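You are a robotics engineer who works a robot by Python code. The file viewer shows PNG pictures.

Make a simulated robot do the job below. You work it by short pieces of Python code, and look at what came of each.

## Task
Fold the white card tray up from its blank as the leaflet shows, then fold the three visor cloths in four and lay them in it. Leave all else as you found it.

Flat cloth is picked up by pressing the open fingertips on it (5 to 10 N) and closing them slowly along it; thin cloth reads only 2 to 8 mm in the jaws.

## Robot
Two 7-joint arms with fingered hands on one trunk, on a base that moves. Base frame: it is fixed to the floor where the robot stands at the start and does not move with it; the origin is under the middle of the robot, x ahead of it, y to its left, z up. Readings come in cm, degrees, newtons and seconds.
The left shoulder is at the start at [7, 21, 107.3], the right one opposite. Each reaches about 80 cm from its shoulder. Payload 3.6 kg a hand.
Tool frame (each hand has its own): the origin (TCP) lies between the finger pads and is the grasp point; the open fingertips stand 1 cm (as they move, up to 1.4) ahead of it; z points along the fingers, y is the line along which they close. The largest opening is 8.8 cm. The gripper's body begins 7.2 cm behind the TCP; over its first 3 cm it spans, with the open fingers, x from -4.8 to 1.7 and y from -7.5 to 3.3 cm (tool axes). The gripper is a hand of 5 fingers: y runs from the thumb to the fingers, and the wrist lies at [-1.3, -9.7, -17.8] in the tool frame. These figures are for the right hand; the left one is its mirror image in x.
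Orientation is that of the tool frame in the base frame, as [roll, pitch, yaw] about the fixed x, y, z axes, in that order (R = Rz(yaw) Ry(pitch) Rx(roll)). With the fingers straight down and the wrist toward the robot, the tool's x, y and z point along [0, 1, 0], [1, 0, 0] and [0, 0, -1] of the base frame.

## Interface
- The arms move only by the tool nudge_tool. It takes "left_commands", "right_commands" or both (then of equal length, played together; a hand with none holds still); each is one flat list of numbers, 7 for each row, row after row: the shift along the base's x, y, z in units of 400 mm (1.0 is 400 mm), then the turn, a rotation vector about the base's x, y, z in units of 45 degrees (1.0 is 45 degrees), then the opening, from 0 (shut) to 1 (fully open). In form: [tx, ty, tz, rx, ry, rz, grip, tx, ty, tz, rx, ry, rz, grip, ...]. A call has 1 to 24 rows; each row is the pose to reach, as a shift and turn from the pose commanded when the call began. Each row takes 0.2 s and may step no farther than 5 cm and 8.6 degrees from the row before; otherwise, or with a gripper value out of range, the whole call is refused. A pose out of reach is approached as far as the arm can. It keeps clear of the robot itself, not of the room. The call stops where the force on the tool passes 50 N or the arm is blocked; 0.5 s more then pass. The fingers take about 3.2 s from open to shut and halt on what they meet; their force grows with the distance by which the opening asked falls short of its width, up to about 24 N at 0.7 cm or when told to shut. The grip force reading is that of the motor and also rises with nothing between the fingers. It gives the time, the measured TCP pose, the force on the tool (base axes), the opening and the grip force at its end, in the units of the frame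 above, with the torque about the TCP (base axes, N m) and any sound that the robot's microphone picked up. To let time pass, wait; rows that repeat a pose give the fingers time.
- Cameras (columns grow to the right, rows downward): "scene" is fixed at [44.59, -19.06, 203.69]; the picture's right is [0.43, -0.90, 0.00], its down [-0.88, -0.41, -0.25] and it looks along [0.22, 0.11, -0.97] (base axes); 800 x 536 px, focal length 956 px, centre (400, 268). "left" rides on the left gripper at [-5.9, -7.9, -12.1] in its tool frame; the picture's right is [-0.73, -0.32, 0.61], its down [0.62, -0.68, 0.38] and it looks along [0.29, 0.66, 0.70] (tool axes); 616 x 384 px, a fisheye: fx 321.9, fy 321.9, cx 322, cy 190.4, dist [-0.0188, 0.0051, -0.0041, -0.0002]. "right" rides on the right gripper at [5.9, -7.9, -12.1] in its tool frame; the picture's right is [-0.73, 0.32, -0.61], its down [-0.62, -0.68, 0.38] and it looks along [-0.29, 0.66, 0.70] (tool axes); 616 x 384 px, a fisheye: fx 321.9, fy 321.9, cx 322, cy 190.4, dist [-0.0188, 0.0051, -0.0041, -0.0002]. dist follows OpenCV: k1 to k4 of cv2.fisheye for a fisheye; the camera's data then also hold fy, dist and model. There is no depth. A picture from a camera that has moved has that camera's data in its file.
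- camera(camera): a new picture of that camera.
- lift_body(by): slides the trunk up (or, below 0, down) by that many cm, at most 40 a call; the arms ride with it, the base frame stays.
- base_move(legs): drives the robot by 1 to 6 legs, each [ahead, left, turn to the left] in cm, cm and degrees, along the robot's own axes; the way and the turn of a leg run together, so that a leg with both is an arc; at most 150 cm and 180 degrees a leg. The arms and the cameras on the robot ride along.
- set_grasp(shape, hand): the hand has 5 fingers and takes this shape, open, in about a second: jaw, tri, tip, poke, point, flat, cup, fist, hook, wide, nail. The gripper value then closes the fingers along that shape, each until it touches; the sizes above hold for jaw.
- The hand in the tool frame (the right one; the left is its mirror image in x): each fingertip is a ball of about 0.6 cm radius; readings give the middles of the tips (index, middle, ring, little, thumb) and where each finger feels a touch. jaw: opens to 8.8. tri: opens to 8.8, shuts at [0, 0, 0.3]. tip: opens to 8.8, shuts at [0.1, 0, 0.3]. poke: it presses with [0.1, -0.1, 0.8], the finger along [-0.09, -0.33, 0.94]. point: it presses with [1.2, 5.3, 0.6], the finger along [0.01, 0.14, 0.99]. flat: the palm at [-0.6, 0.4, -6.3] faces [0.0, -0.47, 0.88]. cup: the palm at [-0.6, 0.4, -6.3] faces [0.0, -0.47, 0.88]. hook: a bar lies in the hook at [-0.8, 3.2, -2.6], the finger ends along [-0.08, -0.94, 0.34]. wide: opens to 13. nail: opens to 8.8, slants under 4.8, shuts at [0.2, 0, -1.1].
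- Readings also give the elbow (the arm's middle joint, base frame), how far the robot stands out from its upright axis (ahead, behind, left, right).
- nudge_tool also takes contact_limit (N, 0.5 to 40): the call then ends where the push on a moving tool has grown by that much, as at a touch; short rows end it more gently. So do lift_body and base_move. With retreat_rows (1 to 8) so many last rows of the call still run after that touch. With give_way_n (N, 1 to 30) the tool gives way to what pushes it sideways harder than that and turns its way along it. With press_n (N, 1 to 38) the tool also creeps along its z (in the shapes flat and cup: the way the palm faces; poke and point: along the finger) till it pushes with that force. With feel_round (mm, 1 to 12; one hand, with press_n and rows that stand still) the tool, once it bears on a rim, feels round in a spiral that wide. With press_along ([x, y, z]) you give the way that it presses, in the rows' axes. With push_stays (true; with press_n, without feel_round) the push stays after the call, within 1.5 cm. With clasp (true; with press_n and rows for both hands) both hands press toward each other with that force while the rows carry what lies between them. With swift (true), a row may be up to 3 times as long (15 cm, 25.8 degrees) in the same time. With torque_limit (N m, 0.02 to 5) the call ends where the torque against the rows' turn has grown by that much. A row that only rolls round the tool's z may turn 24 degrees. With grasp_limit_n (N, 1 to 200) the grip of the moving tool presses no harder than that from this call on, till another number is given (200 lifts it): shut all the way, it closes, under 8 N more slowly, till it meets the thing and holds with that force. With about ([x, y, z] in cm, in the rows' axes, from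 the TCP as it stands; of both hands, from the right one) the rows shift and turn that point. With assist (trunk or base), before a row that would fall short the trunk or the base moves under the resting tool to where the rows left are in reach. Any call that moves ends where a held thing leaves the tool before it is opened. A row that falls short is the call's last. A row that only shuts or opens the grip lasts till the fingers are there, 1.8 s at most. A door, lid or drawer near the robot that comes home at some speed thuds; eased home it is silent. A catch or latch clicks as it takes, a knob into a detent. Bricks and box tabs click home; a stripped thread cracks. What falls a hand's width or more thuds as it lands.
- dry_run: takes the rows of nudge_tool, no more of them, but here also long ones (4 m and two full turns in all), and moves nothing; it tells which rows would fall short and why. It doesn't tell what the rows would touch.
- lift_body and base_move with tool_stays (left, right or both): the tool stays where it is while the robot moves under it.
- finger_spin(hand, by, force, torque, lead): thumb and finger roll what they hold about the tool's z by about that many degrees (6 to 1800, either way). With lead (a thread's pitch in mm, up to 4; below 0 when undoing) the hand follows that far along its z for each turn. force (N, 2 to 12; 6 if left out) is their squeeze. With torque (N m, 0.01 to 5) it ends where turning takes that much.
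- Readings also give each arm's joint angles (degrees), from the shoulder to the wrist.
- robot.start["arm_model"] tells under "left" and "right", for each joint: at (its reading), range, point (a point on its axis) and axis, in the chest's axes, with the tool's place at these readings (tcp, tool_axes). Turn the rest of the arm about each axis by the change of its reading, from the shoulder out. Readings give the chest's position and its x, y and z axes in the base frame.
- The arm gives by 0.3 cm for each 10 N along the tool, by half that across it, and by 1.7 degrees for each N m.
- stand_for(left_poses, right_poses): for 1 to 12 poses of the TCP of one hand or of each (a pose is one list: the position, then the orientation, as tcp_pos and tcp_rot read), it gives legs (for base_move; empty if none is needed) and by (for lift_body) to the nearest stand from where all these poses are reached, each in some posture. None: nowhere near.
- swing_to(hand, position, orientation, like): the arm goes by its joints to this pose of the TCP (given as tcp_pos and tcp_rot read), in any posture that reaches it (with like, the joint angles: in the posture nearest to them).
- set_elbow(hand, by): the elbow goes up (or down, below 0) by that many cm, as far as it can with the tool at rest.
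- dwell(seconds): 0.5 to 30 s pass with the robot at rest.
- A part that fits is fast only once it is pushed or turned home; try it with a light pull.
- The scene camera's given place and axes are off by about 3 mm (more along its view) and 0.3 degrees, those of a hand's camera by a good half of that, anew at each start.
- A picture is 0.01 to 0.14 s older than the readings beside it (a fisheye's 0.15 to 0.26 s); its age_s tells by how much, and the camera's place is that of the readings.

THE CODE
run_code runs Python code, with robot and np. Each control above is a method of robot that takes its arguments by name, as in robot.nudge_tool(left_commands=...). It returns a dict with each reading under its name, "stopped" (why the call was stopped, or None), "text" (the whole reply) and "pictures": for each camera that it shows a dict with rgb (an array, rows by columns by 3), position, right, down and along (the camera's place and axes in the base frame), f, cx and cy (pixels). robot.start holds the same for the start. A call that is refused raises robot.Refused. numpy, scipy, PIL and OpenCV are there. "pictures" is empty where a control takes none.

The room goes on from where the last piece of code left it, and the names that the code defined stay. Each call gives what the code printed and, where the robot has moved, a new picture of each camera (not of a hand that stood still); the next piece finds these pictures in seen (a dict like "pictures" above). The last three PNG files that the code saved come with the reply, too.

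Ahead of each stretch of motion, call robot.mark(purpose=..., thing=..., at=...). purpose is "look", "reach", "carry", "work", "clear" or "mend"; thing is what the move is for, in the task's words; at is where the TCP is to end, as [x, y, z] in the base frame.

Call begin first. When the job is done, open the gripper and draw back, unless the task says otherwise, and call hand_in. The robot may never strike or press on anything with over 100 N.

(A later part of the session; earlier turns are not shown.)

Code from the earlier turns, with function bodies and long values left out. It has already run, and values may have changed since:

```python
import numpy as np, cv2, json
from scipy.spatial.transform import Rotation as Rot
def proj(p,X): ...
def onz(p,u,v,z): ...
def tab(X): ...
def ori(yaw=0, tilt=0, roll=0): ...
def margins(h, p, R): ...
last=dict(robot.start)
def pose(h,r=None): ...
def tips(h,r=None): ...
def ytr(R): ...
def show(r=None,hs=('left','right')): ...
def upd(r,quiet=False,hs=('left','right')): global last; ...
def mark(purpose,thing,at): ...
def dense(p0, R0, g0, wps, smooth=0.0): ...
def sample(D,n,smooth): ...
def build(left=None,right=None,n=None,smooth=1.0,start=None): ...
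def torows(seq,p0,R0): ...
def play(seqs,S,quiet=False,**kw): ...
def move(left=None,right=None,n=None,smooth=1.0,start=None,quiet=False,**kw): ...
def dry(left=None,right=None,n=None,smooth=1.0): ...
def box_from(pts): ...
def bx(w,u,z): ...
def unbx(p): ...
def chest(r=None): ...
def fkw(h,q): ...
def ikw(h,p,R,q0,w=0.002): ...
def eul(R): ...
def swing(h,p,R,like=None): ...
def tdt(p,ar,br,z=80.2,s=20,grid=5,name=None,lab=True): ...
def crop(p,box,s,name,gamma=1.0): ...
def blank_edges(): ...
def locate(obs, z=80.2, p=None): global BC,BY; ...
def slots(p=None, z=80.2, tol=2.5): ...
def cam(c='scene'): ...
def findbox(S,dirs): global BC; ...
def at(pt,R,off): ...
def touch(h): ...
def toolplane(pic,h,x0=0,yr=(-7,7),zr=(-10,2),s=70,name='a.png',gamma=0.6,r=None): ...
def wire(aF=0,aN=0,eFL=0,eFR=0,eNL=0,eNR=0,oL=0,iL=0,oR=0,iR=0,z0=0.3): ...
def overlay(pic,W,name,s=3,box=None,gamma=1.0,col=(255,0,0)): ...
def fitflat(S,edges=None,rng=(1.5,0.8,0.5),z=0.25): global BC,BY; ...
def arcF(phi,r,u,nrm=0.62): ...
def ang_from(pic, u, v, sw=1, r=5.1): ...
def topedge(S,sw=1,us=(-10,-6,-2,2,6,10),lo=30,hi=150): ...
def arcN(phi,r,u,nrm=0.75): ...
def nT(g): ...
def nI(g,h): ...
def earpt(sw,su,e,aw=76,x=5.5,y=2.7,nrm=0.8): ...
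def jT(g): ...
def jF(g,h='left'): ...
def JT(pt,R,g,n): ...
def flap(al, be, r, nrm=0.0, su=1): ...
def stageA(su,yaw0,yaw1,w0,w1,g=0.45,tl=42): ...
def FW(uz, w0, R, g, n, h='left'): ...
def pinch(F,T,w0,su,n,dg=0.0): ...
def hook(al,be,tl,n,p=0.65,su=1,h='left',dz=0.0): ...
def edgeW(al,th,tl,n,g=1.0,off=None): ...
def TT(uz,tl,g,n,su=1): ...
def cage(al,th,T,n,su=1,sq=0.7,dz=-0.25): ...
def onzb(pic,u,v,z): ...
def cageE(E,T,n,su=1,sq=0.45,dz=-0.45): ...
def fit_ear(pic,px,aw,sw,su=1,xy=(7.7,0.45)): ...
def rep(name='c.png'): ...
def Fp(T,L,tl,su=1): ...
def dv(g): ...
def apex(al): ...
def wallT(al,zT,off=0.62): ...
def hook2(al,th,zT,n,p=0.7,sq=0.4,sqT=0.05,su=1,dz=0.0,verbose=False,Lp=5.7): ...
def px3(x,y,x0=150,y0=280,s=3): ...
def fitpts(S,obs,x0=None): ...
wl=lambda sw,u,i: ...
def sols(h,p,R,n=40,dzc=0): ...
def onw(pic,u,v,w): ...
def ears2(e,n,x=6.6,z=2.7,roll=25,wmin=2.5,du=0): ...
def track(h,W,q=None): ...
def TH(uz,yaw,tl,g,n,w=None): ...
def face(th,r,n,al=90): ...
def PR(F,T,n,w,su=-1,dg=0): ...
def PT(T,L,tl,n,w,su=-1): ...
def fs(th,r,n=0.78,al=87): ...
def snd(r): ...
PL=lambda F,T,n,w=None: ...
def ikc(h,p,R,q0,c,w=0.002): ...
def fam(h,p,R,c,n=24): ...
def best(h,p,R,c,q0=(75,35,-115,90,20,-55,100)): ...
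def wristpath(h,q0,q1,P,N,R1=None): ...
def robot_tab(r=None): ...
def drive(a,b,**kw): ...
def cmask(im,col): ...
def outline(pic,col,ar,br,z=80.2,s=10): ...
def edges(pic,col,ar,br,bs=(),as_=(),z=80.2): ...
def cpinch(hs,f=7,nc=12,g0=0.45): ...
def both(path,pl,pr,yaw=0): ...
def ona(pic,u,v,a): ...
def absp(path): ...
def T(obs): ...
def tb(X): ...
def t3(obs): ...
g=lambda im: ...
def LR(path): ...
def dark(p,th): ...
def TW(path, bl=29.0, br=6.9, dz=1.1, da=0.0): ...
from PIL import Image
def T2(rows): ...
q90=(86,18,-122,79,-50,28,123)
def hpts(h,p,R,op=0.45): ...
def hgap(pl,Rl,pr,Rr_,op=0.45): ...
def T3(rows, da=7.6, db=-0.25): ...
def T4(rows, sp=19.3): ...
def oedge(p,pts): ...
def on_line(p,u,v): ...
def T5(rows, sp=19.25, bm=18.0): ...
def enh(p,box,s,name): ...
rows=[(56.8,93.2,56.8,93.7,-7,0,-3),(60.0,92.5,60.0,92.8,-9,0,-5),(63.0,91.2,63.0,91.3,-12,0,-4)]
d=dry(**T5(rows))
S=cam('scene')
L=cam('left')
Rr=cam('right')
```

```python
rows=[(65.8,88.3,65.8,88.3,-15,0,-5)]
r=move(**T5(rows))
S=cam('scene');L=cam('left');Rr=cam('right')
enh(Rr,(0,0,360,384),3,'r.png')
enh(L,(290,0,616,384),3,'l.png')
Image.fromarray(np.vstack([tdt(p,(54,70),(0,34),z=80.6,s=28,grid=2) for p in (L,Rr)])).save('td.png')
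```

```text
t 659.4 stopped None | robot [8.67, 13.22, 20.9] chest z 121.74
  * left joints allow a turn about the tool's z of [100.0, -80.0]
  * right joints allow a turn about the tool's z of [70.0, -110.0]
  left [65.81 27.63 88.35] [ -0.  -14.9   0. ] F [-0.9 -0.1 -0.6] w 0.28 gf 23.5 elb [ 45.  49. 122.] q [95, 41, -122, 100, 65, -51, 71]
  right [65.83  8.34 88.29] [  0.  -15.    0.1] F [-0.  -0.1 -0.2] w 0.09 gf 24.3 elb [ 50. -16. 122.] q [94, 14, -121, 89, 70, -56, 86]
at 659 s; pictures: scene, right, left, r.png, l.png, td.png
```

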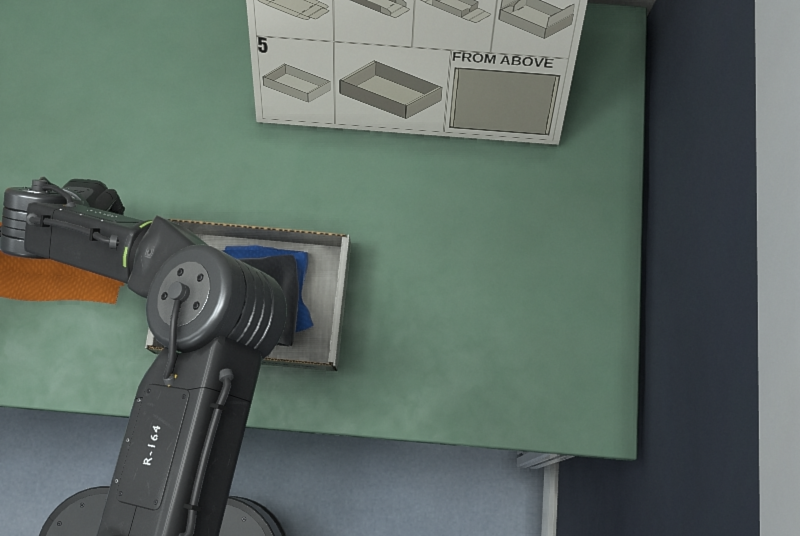

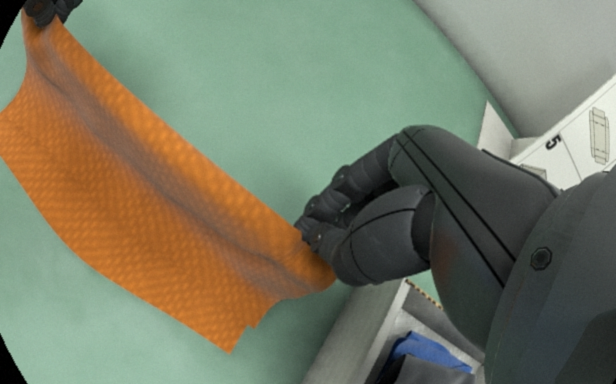

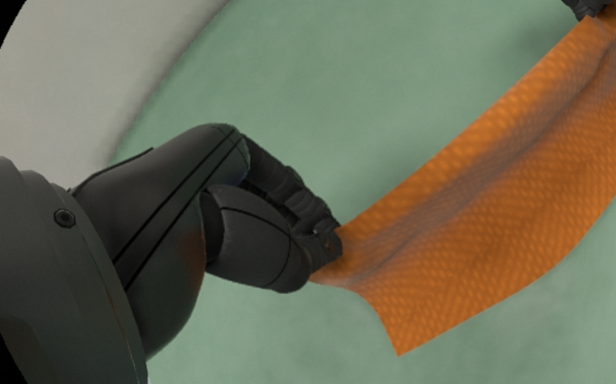

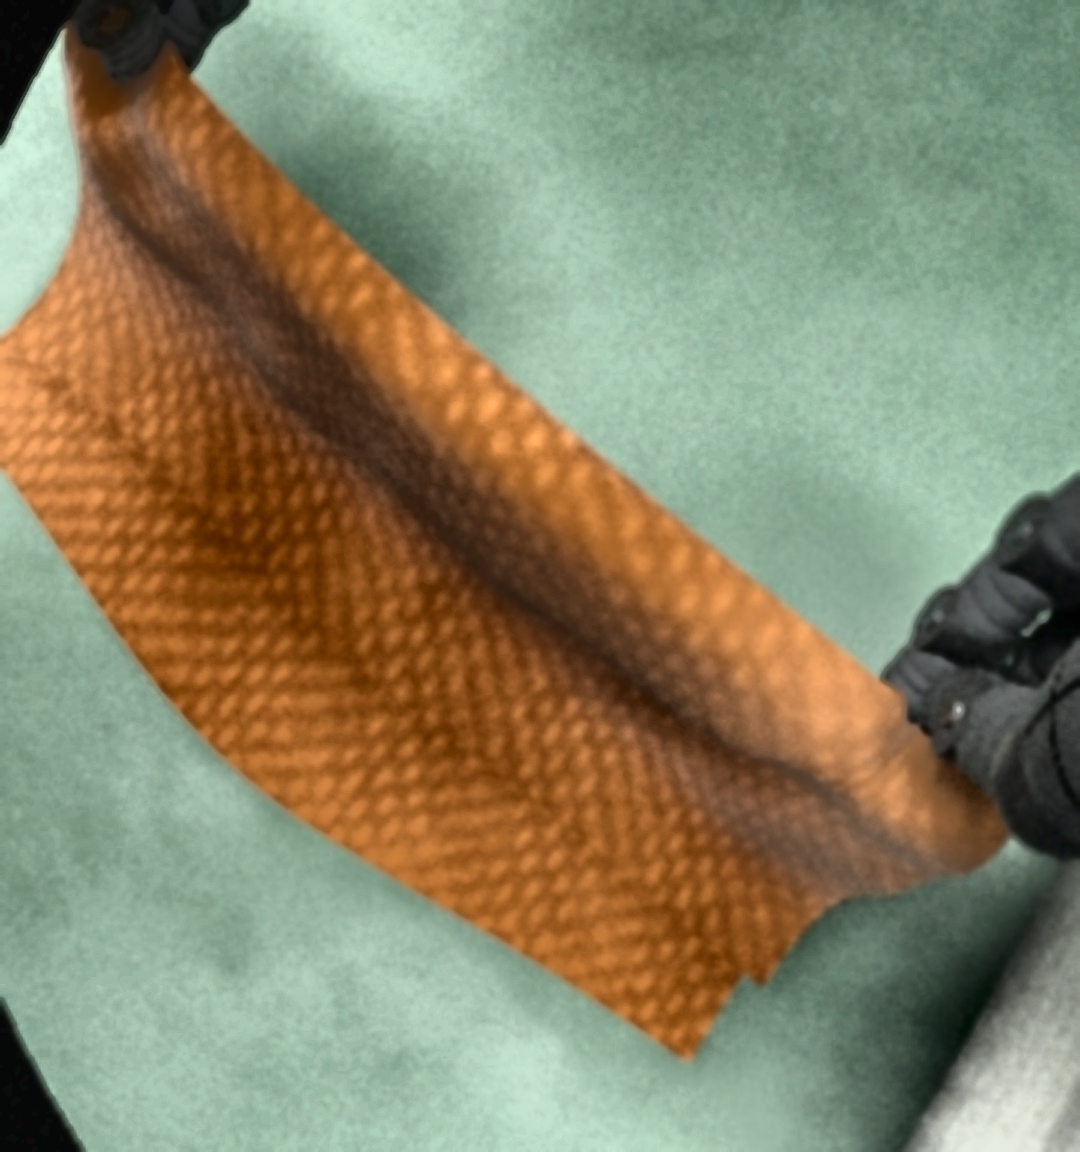

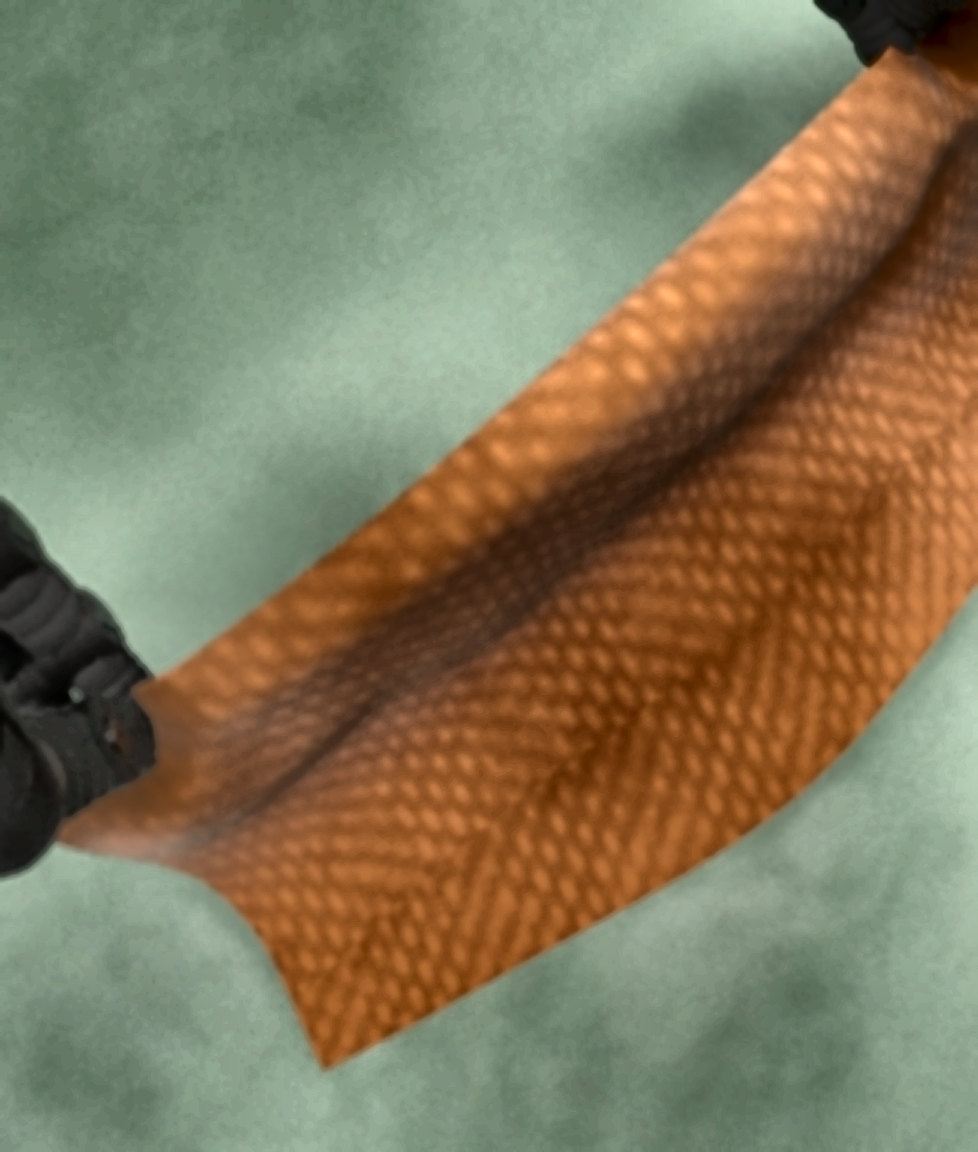

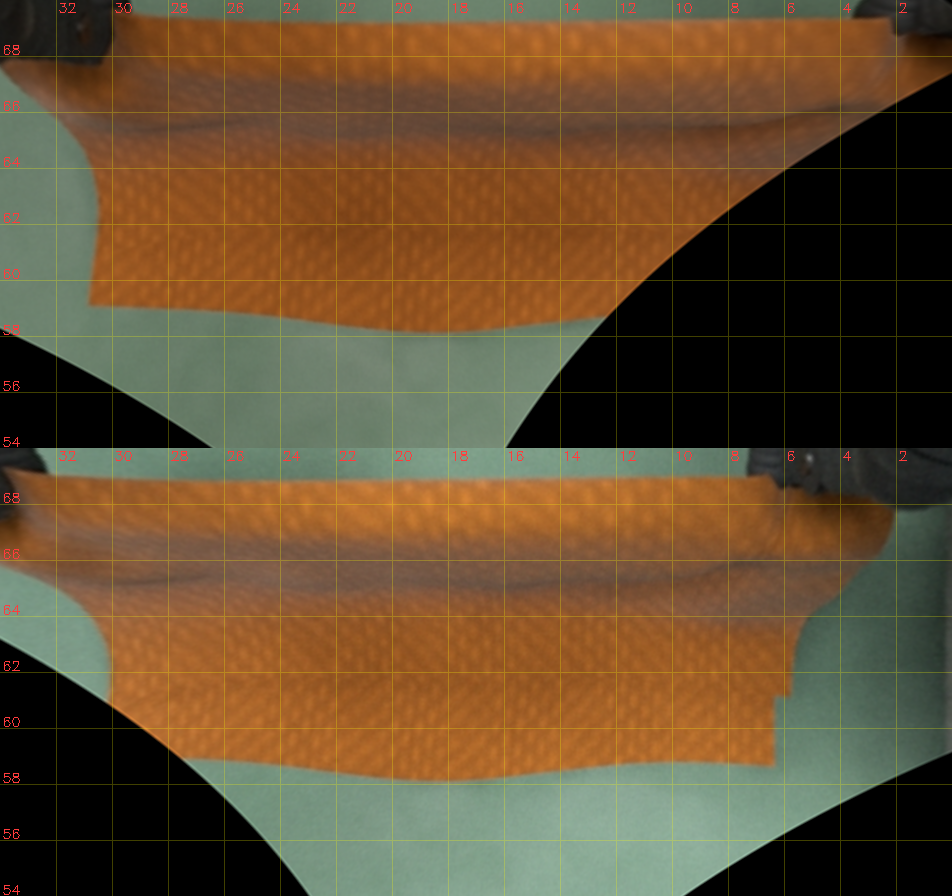

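```python
rows=[(63.4,91.3,63.4,91.0,-12,0,-4),(62.5,92.1,62.4,91.6,-10,0,-2),(60.6,92.1,59.9,91.6,-8,0,-4)]
mark('mend','orange visor cloth (line up the edges)',(59.9,8.4,91.6))
r=move(**T5(rows))
S=cam('scene');L=cam('left');Rr=cam('right')
enh(Rr,(0,0,360,384),3,'r.png')
enh(L,(290,0,616,384),3,'l.png')
Image.fromarray(np.vstack([tdt(p,(52,68),(0,34),z=80.5,s=28,grid=2) for p in (L,Rr)])).save('td.png')
```

```text
t 662.0 stopped None | robot [8.67, 13.22, 20.9] chest z 121.79
  * left joints allow a turn about the tool's z of [40.0, -100.0]
  * right joints allow a turn about the tool's z of [90.0, -50.0]
  left [60.6  27.66 92.05] [ 0.1 -8.4  0.2] F [-0.3 -0.1 -0.9] w 0.28 gf 23.5 elb [ 41.  52. 124.] q [100, 50, -123, 120, 51, -58, 85]
  right [59.88  8.42 91.57] [-0.  -8.4 -0.2] F [ 0.1  0.1 -0.3] w 0.09 gf 23.9 elb [ 50. -18. 126.] q [100, 17, -122, 110, 57, -64, 106]
at 663 s; pictures: scene, right, left, r.png, l.png, td.png
```

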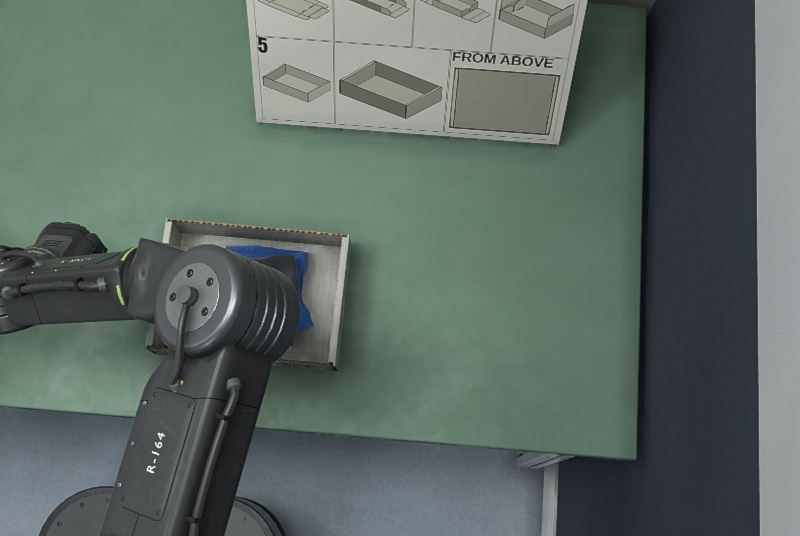

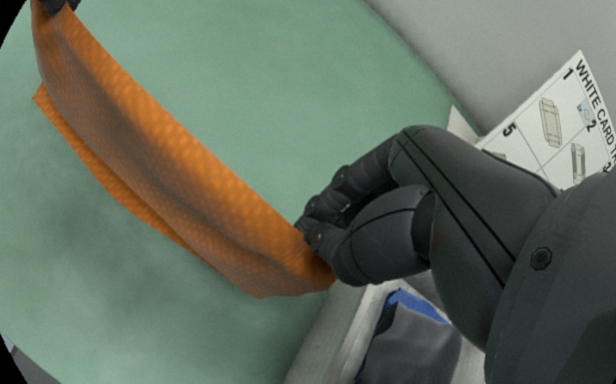

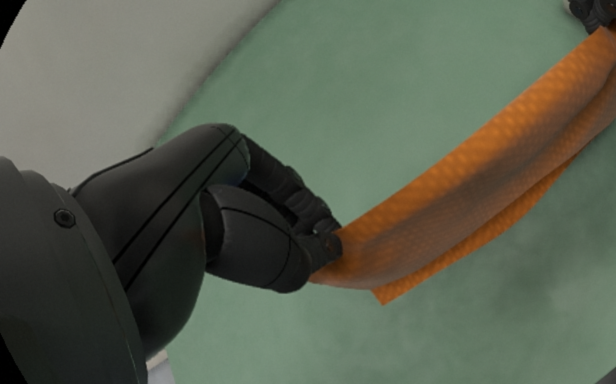

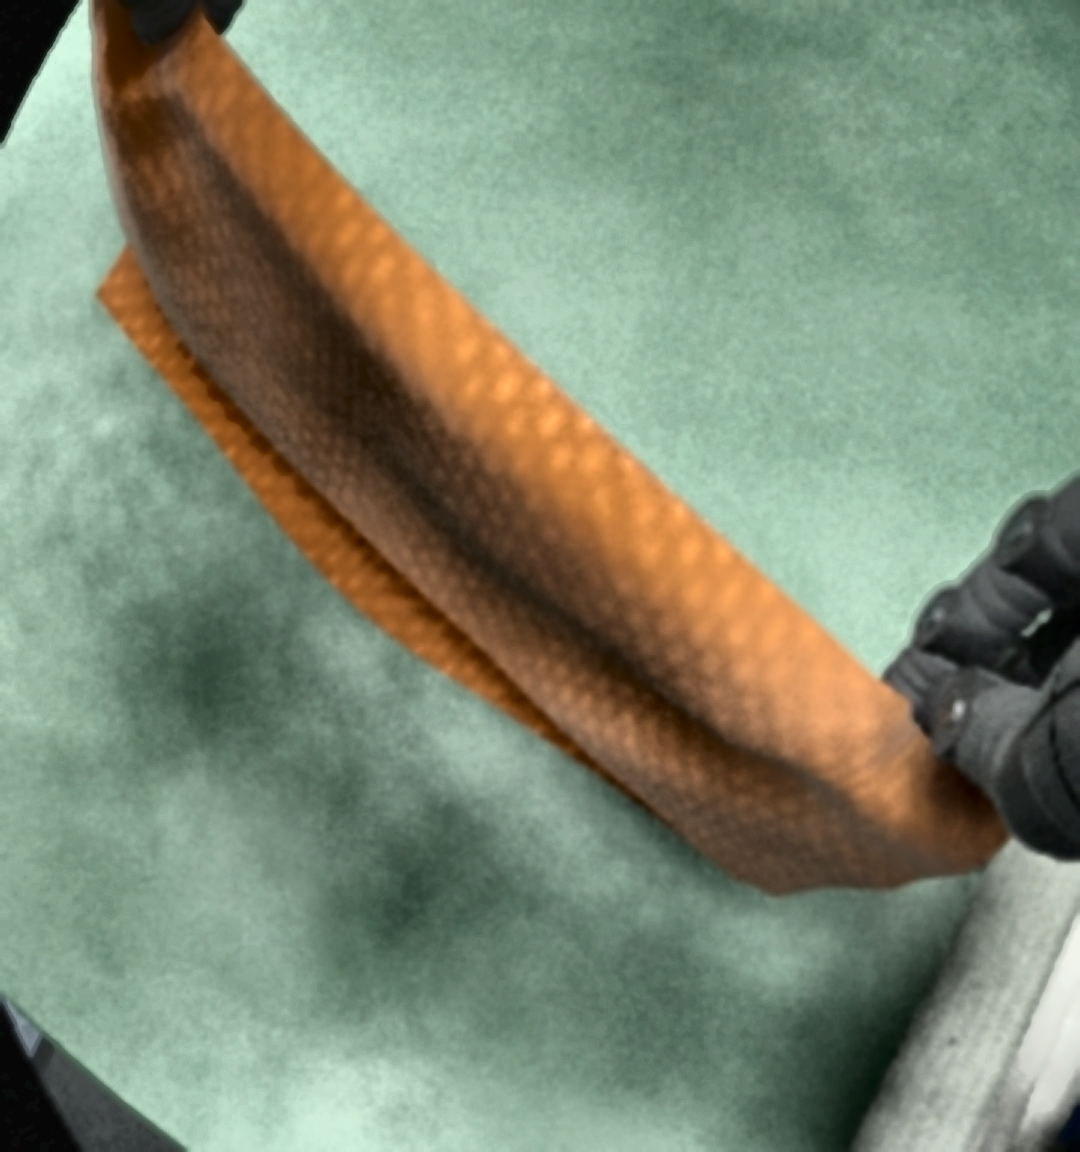

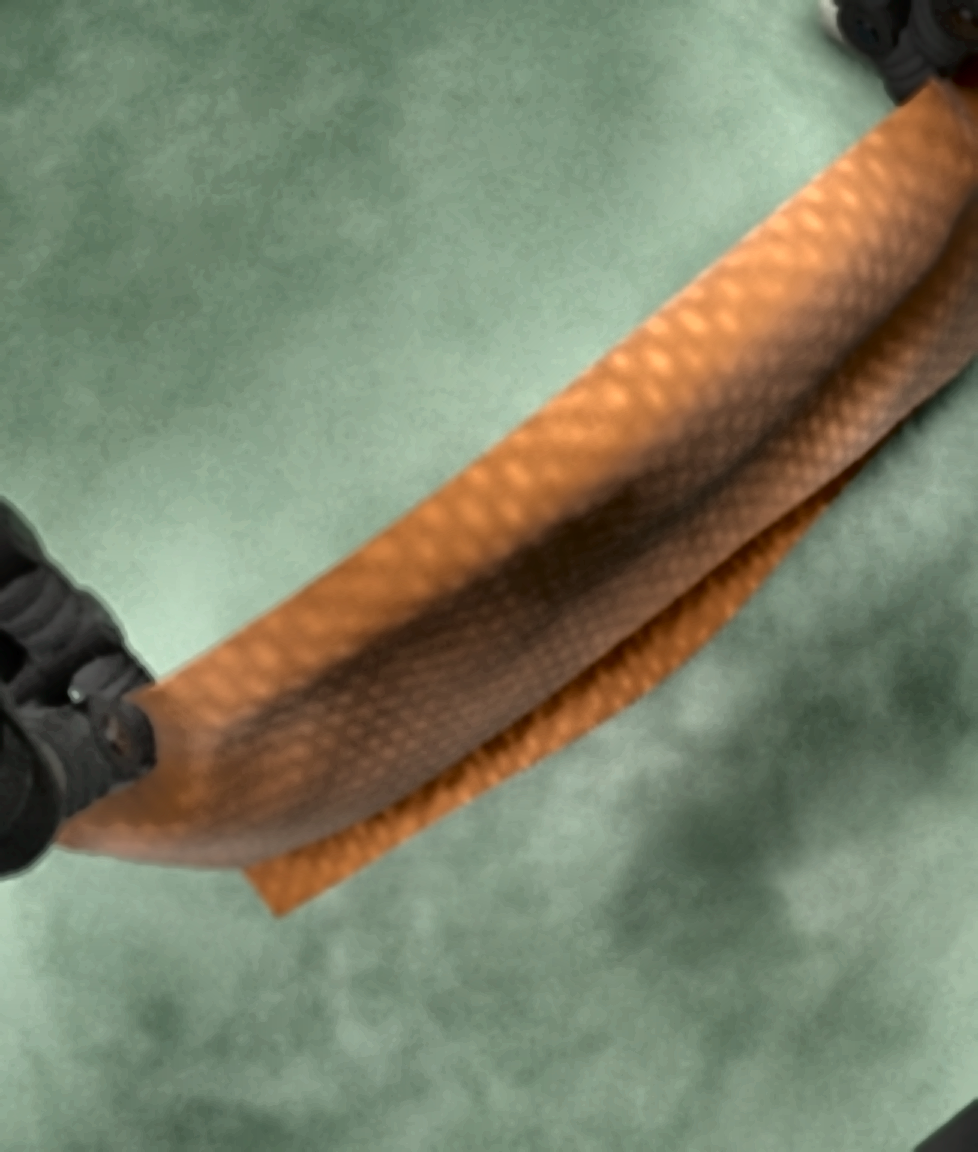

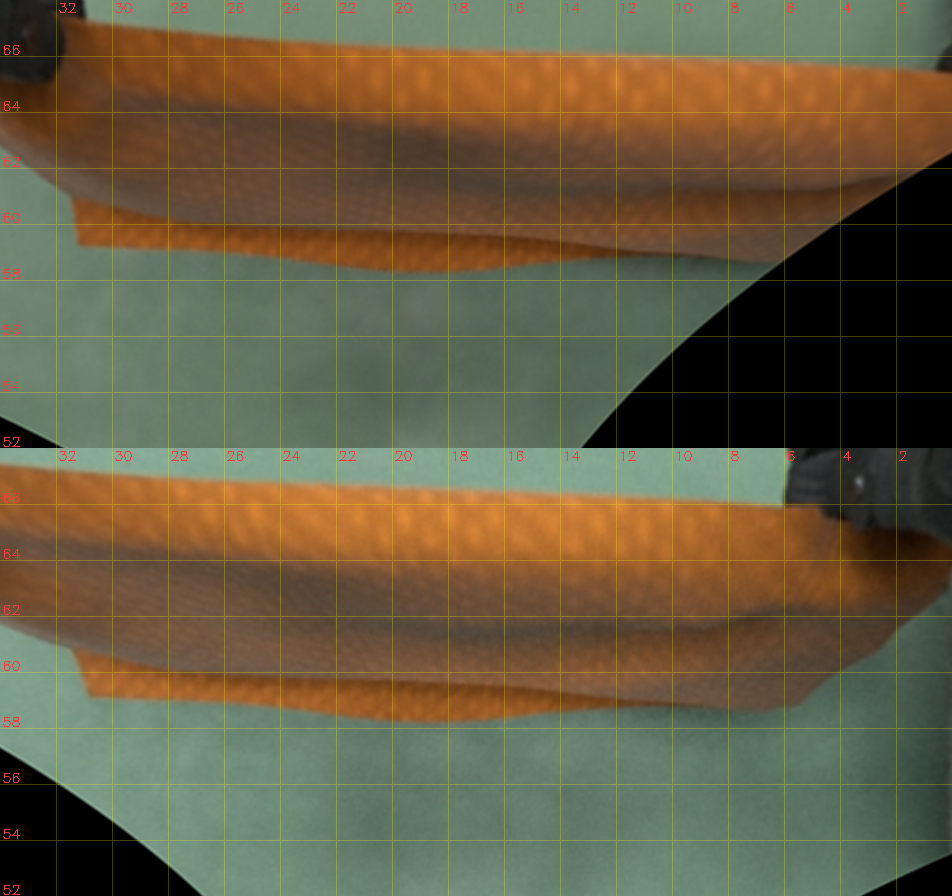

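```python
rows=[(60.0,92.8,59.9,91.6,-8,0,-2),(59.3,92.7,59.9,91.5,-8,0,-2),(59.7,91.8,60.0,91.2,-8,0,-2),(61.6,91.1,60.8,90.6,-10,0,-3),(64.3,88.4,63.1,88.2,-13,0,-4)]
mark('work','orange visor cloth (first fold)',(68.4,8.4,82.2))
r=move(**T5(rows))
S=cam('scene');L=cam('left');Rr=cam('right')
enh(Rr,(0,0,360,384),3,'r.png')
enh(L,(290,0,616,384),3,'l.png')
Image.fromarray(np.vstack([tdt(p,(54,70),(0,34),z=80.6,s=28,grid=2) for p in (L,Rr)])).save('td.png')
```

```text
t 665.7 stopped None | robot [8.67, 13.22, 20.9] chest z 121.69
  * left joints allow a turn about the tool's z of [30.0, -90.0]
  * right joints allow a turn about the tool's z of [70.0, -40.0]
  left [64.32 27.55 88.44] [  0.  -12.7  -0.4] F [-1.1  0.1 -0.4] w 0.28 gf 24.3 elb [ 44.  50. 122.] q [96, 43, -123, 105, 59, -52, 77]
  right [63.05  8.39 88.24] [  0.2 -12.5   0.4] F [-0.7 -0.3 -0.5] w 0.09 gf 24.2 elb [ 50. -17. 123.] q [96, 15, -123, 98, 63, -57, 97]
at 666 s; pictures: scene, right, left, r.png, l.png, td.png
```

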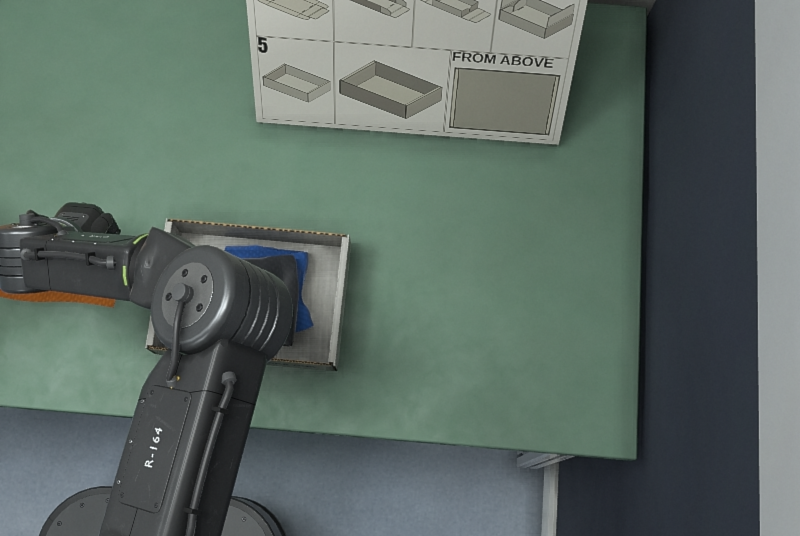

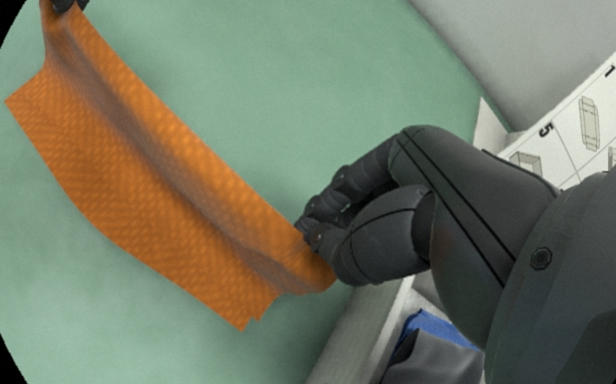

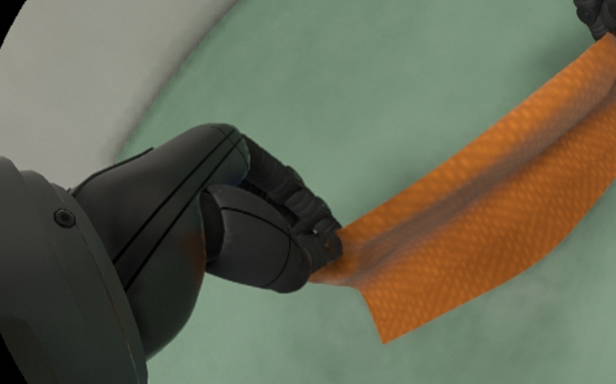

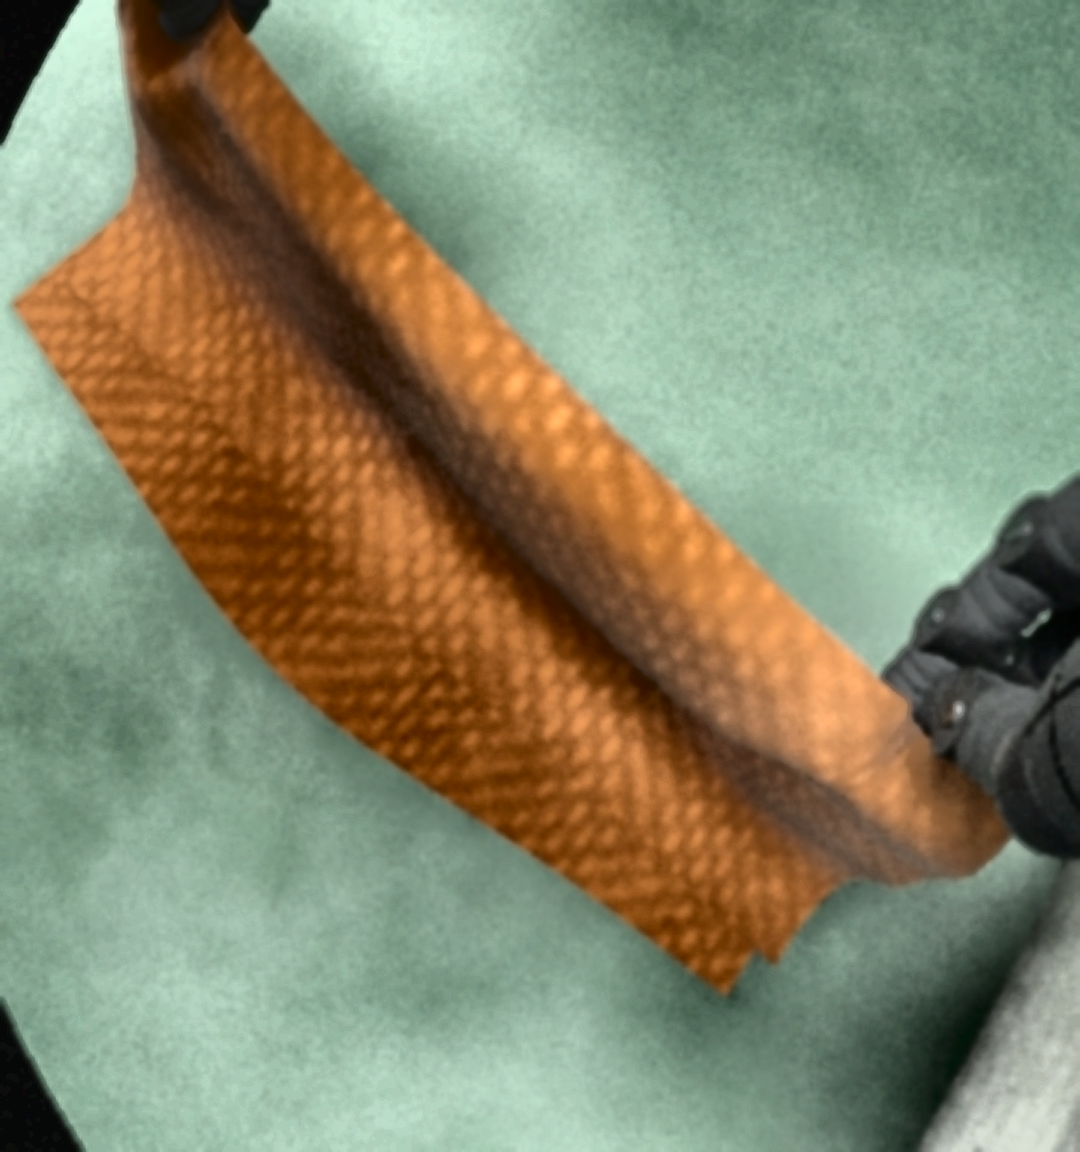

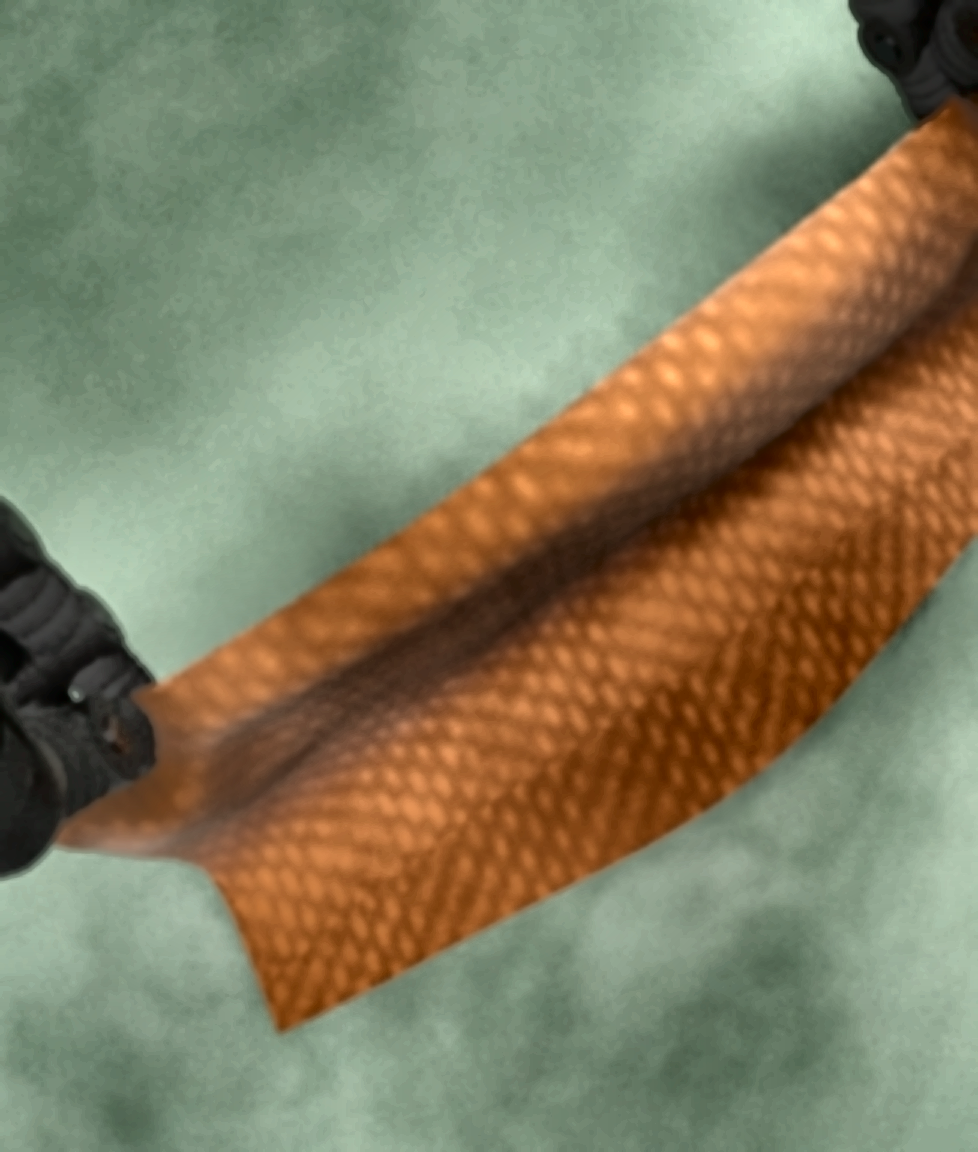

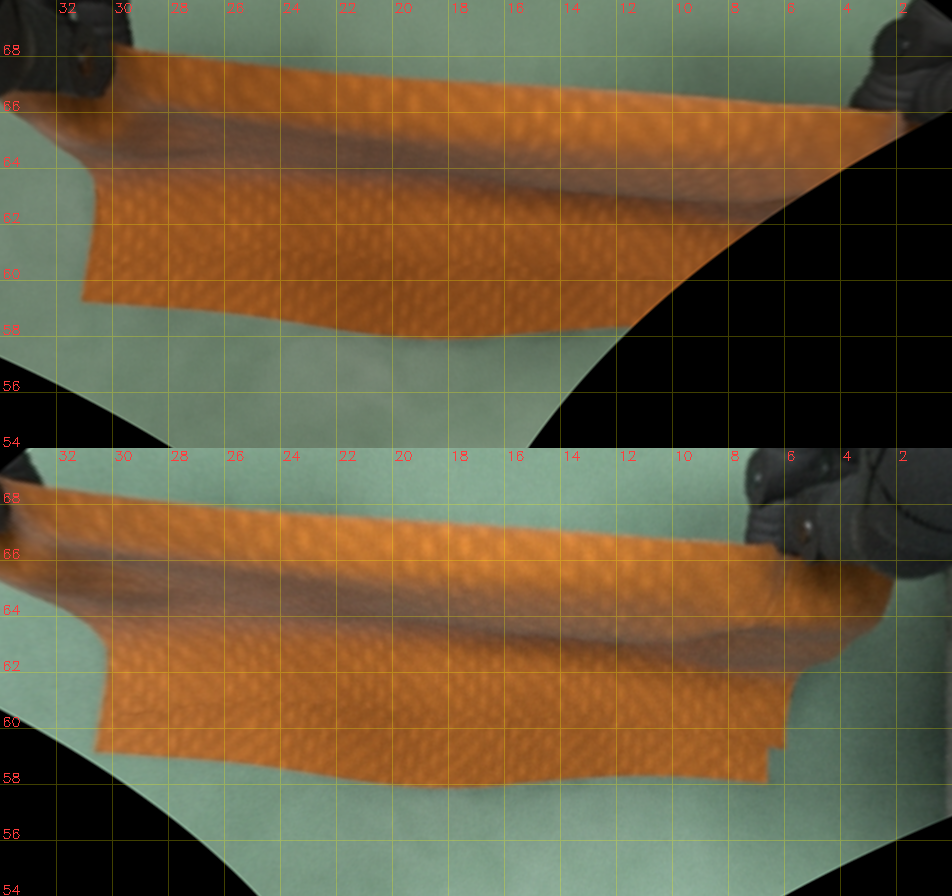

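```python
rows=[(67.6,85.2,66.0,85.2,-17,0,-4),(70.7,82.5,68.9,82.5,-20,0,-4)]
r=move(**T5(rows))
rows=[(70.8,82.5,69.0,82.5,-16,0.15,-3),(70.9,82.9,69.1,82.9,-10,0.33,-4),(70.5,85.5,68.5,85.5,-4,0.45,-3),(69.5,89.5,66,89.5,0,0.5,-3)]
mark('clear','orange visor cloth',(66,8.5,89.5))
r=move(**T5(rows))
S=cam('scene');L=cam('left');Rr=cam('right')
Image.fromarray(np.vstack([tdt(p,(54,76),(0,36),z=80.7,s=22) for p in (S,L,Rr)])).save('td.png')
```

```text
t 668.9 stopped None | robot [8.67, 13.22, 20.9] chest z 121.65
  * left joints allow a turn about the tool's z of [70.0, -70.0]
  * right joints allow a turn about the tool's z of [50.0, -80.0]
  left [70.79 27.6  82.4 ] [ -0.1 -20.1   0.1] F [-1.4 -0.  -0.2] w 0.28 gf 24.3 elb [ 48.  43. 118.] q [86, 30, -122, 74, 80, -46, 53]
  right [68.9   8.43 82.43] [  0.1 -20.1   0. ] F [-0.1 -0.5 -0.8] w 0.09 gf 23.8 elb [ 50. -14. 116.] q [82, 9, -115, 68, 74, -55, 69]
t 672.4 stopped None | robot [8.67, 13.22, 20.9] chest z 121.81
  * left joints allow a turn about the tool's z of [30.0, -100.0]
  * right joints allow a turn about the tool's z of [80.0, -50.0]
  left [69.4  27.49 89.56] [-0.1  0.   0.4] F [-0.2 -0.3 -1.3] w 4.28 gf 0.0 elb [ 44.  49. 122.] q [94, 42, -122, 102, 43, -50, 86]
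  right [66.    8.49 89.54] [-0.  -0.1 -0.1] F [-0.7 -0.6  0.2] w 4.25 gf 0.0 elb [ 50. -18. 121.] q [90, 17, -117, 99, 44, -65, 102]
at 672 s; pictures: scene, right, left, td.png
```

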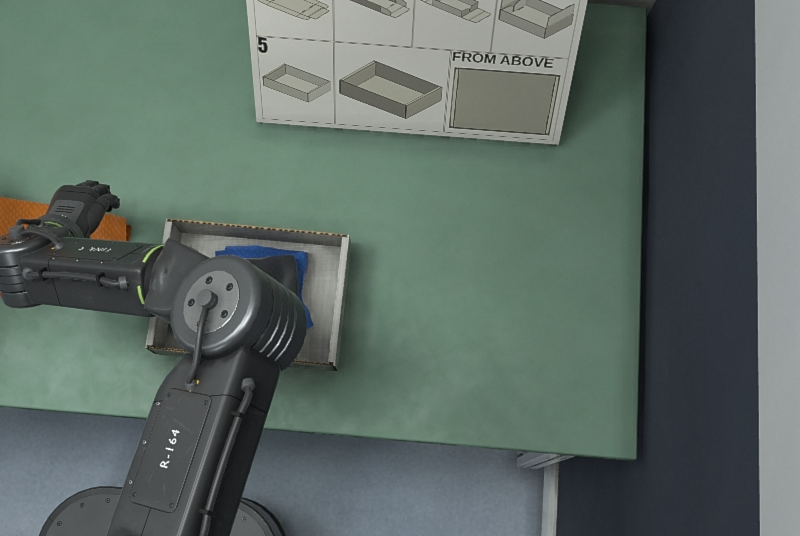

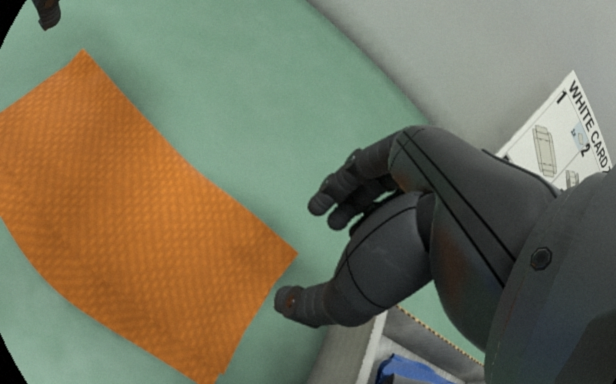

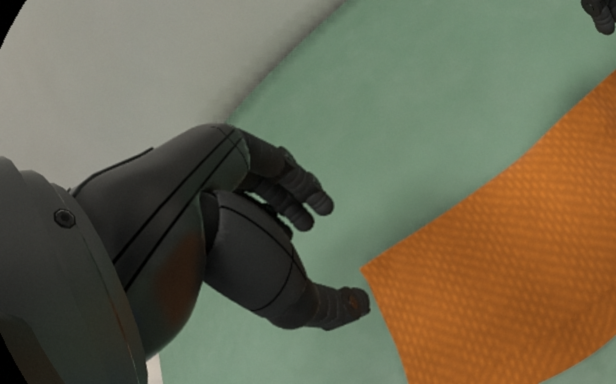

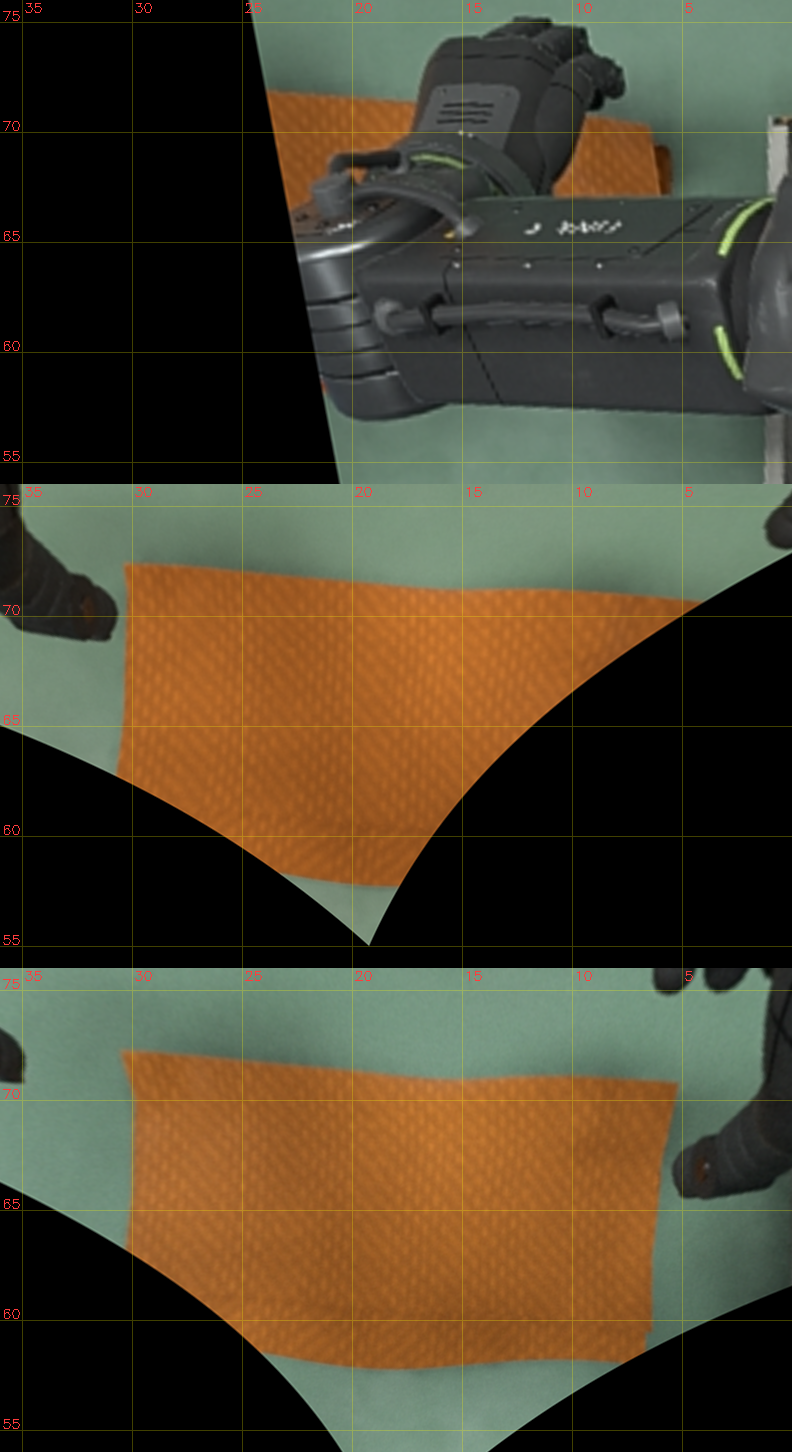

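```python
print(t3([(L,362,268),(Rr,83,50)]),t3([(S,124,216),(Rr,298,254)]))
c=chest()[0]
RN=ori(90,-1,-5);RF=ori(-90,1.5,0)
pN=np.array([61.8,18.25,83.3]);pF=np.array([69.4,17.85,83.3])
qN=best('right',pN+[-.5,0,3],RN,c,q90)[0]; qF=best('left',pF+[.5,0,3],RF,c,q90)[0]; print(qN,qF)
N=16
wr=wristpath('right',last['right_joint angles'],qN,[pose('right')[0],(62.5,10,90.5),(60.3,14,89.8),pN+[-.5,0,3]],N,RN)
wlf=wristpath('left',last['left_joint angles'],qF,[pose('left')[0],(70.3,27,90.5),(70.8,23.5,90),pF+[.5,0,3]],N,RF)
print([hgap(b[0],b[1],a[0],a[1],0.6)[0] for a,b in zip(wr,wlf)],hgap(pF,RF,pN,RN,0.6))
print([round(float(np.degrees(Rot.from_matrix(a[1]@b[1].T).magnitude())),1) for W in(wr,wlf) for a,b in zip(W[1:],W[:-1])])
WR_=[(o[0],o[1],0.5+0.1*min(1,(i+1)/8),-1) for i,o in enumerate(wr)]+[(pN,RN,0.6,-3),(pN-[0,0,1.6],RN,0.6,-3)]
WL_=[(o[0],o[1],0.5+0.1*min(1,(i+1)/8),-1) for i,o in enumerate(wlf)]+[(pF,RF,0.6,-3),(pF-[0,0,1.6],RF,0.6,-3)]
d=dry(left=WL_,right=WR_)
```

```text
(array([72.01, 30.02, 81.03]), [0.08, 0.08]) (array([69.79,  6.  , 82.56]), [0.21, 0.21])
[89, 9, -122, 82, -69, 23, 146] [81, 25, -112, 61, -42, 47, 101]
[5.8, 8.4, 10.5, 12.4, 12.0, 10.8, 9.8, 8.6, 6.9, 5.3, 3.9, 3.1, 2.5, 2.6, 2.4, 2.8] (1.9, (10, 20))
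[6.8, 6.4, 6.1, 5.9, 5.9, 6.0, 6.2, 6.5, 6.6, 6.7, 6.9, 7.0, 7.0, 7.0, 7.0, 5.9, 5.9, 5.8, 5.8, 5.9, 6.0, 6.1, 6.2, 6.4, 6.5, 6.6, 6.7, 6.7, 6.6, 6.5]
22 rows: every row is in reach
left fingertips at the last pose, as now bent (base frame): [[59.2, 38.3, 81.5], [60.6, 38.9, 81.5], [61.9, 39.3, 81.8], [63.1, 39.6, 82.8], [57.7, 43.7, 81.3]]
right fingertips at the last pose, as now bent (base frame): [[50.1, 41.3, 81.2], [51.4, 41.9, 81.4], [52.6, 42.3, 81.8], [53.6, 42.9, 83.0], [52.6, 36.3, 81.5]]
at 672 s; pictures: scene
```

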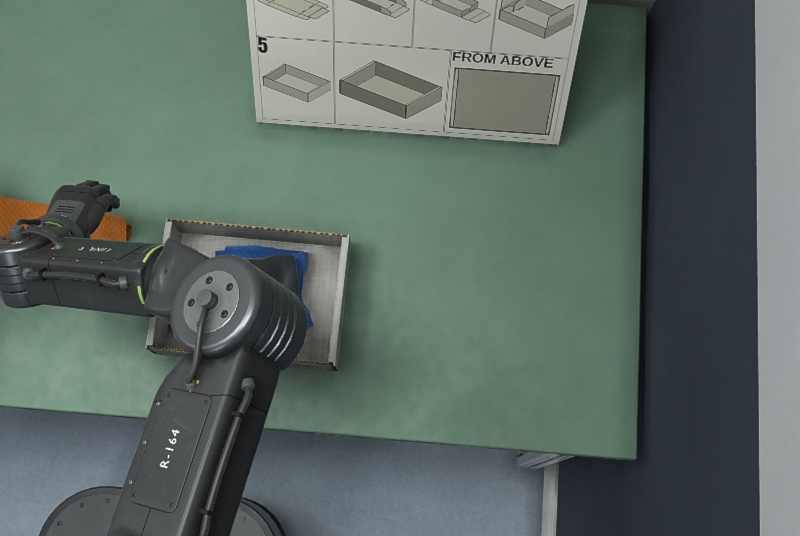

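```python
RN=ori(90,0.6,-5);RF=ori(-90,1.0,0)
WR_=WR_[:-2]+[(pN,RN,0.6,-3),(pN-[0,0,1.6],RN,0.6,-3)]
WL_=WL_[:-2]+[(pF,RF,0.6,-3),(pF-[0,0,1.6],RF,0.6,-3)]
mark('reach','orange visor cloth (middle of the strip)',(61.8,18.25,81.4))
r=move(left=WL_,right=WR_)
for h in('left','right'): print(np.round(tips(h),2).tolist())
if not r['stopped']:
    mark('work','orange visor cloth (pinch up)',(61.8,18.25,81.1))
    r=cpinch(('left','right'),f=8,nc=16,g0=0.6)
L=cam('left');Rr=cam('right')
enh(Rr,(150,90,420,384),4,'r.png')
enh(L,(280,130,616,384),3,'l.png')
```

```text
t 677.3 stopped None | robot [8.67, 13.22, 20.9] chest z 121.62
  * left joints allow a turn about the tool's z of [30.0, -40.0]
  * right joints allow a turn about the tool's z of [140.0, -60.0]
  left [69.52 17.86 81.68] [-89.9   1.2  -0.6] F [-0.4 -0.1 -0.7] w 5.24 gf 0.0 elb [ 49.  39. 116.] q [82, 20, -127, 56, -22, 43, 89]
  right [61.85 18.28 81.69] [90.   0.6 -4.9] F [-1.6  0.5  1. ] w 5.24 gf 0.1 elb [ 51.  -9. 121.] q [93, -2, -142, 75, -1, 12, 91]
[[68.96, 14.59, 81.44], [70.52, 14.77, 81.37], [71.86, 14.57, 81.72], [73.21, 14.54, 82.66], [69.45, 21.14, 81.28]]
[[61.43, 21.47, 81.32], [62.75, 21.52, 81.48], [64.12, 21.58, 81.93], [65.26, 21.37, 82.89], [61.83, 15.04, 81.41]]
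t 689.5 stopped None | robot [8.67, 13.22, 20.9] chest z 121.63
  * left_mean force [-0.3, -0.66, 7.42]
  * right_mean force [-0.51, -0.5, 7.41]
  * left joints allow a turn about the tool's z of [20.0, -40.0]
  * right joints allow a turn about the tool's z of [140.0, -60.0]
  left [69.53 17.74 81.04] [-90.    1.3  -0.3] F [0.4 0.5 8.2] w 0.62 gf 24.3 elb [ 49.  38. 115.] q [81, 19, -126, 54, -22, 43, 88]
  right [61.93 18.3  81.08] [89.8  0.7 -5. ] F [ 0.5 -0.8 10.5] w 0.28 gf 24.1 elb [ 50.  -9. 120.] q [91, -2, -142, 73, -1, 12, 90]
  no touch
  left [[69.01, 16.67, 80.72], [70.3, 16.98, 80.86], [71.77, 17.25, 80.92], [73.06, 17.03, 82.02], [69.15, 17.78, 81.12]]
  no touch
  right [[60.78, 18.76, 80.81], [62.69, 18.75, 80.92], [64.2, 18.47, 81.15], [65.33, 18.74, 82.4], [61.6, 18.25, 81.09]]
at 691 s; pictures: scene, right, left, r.png, l.png
```

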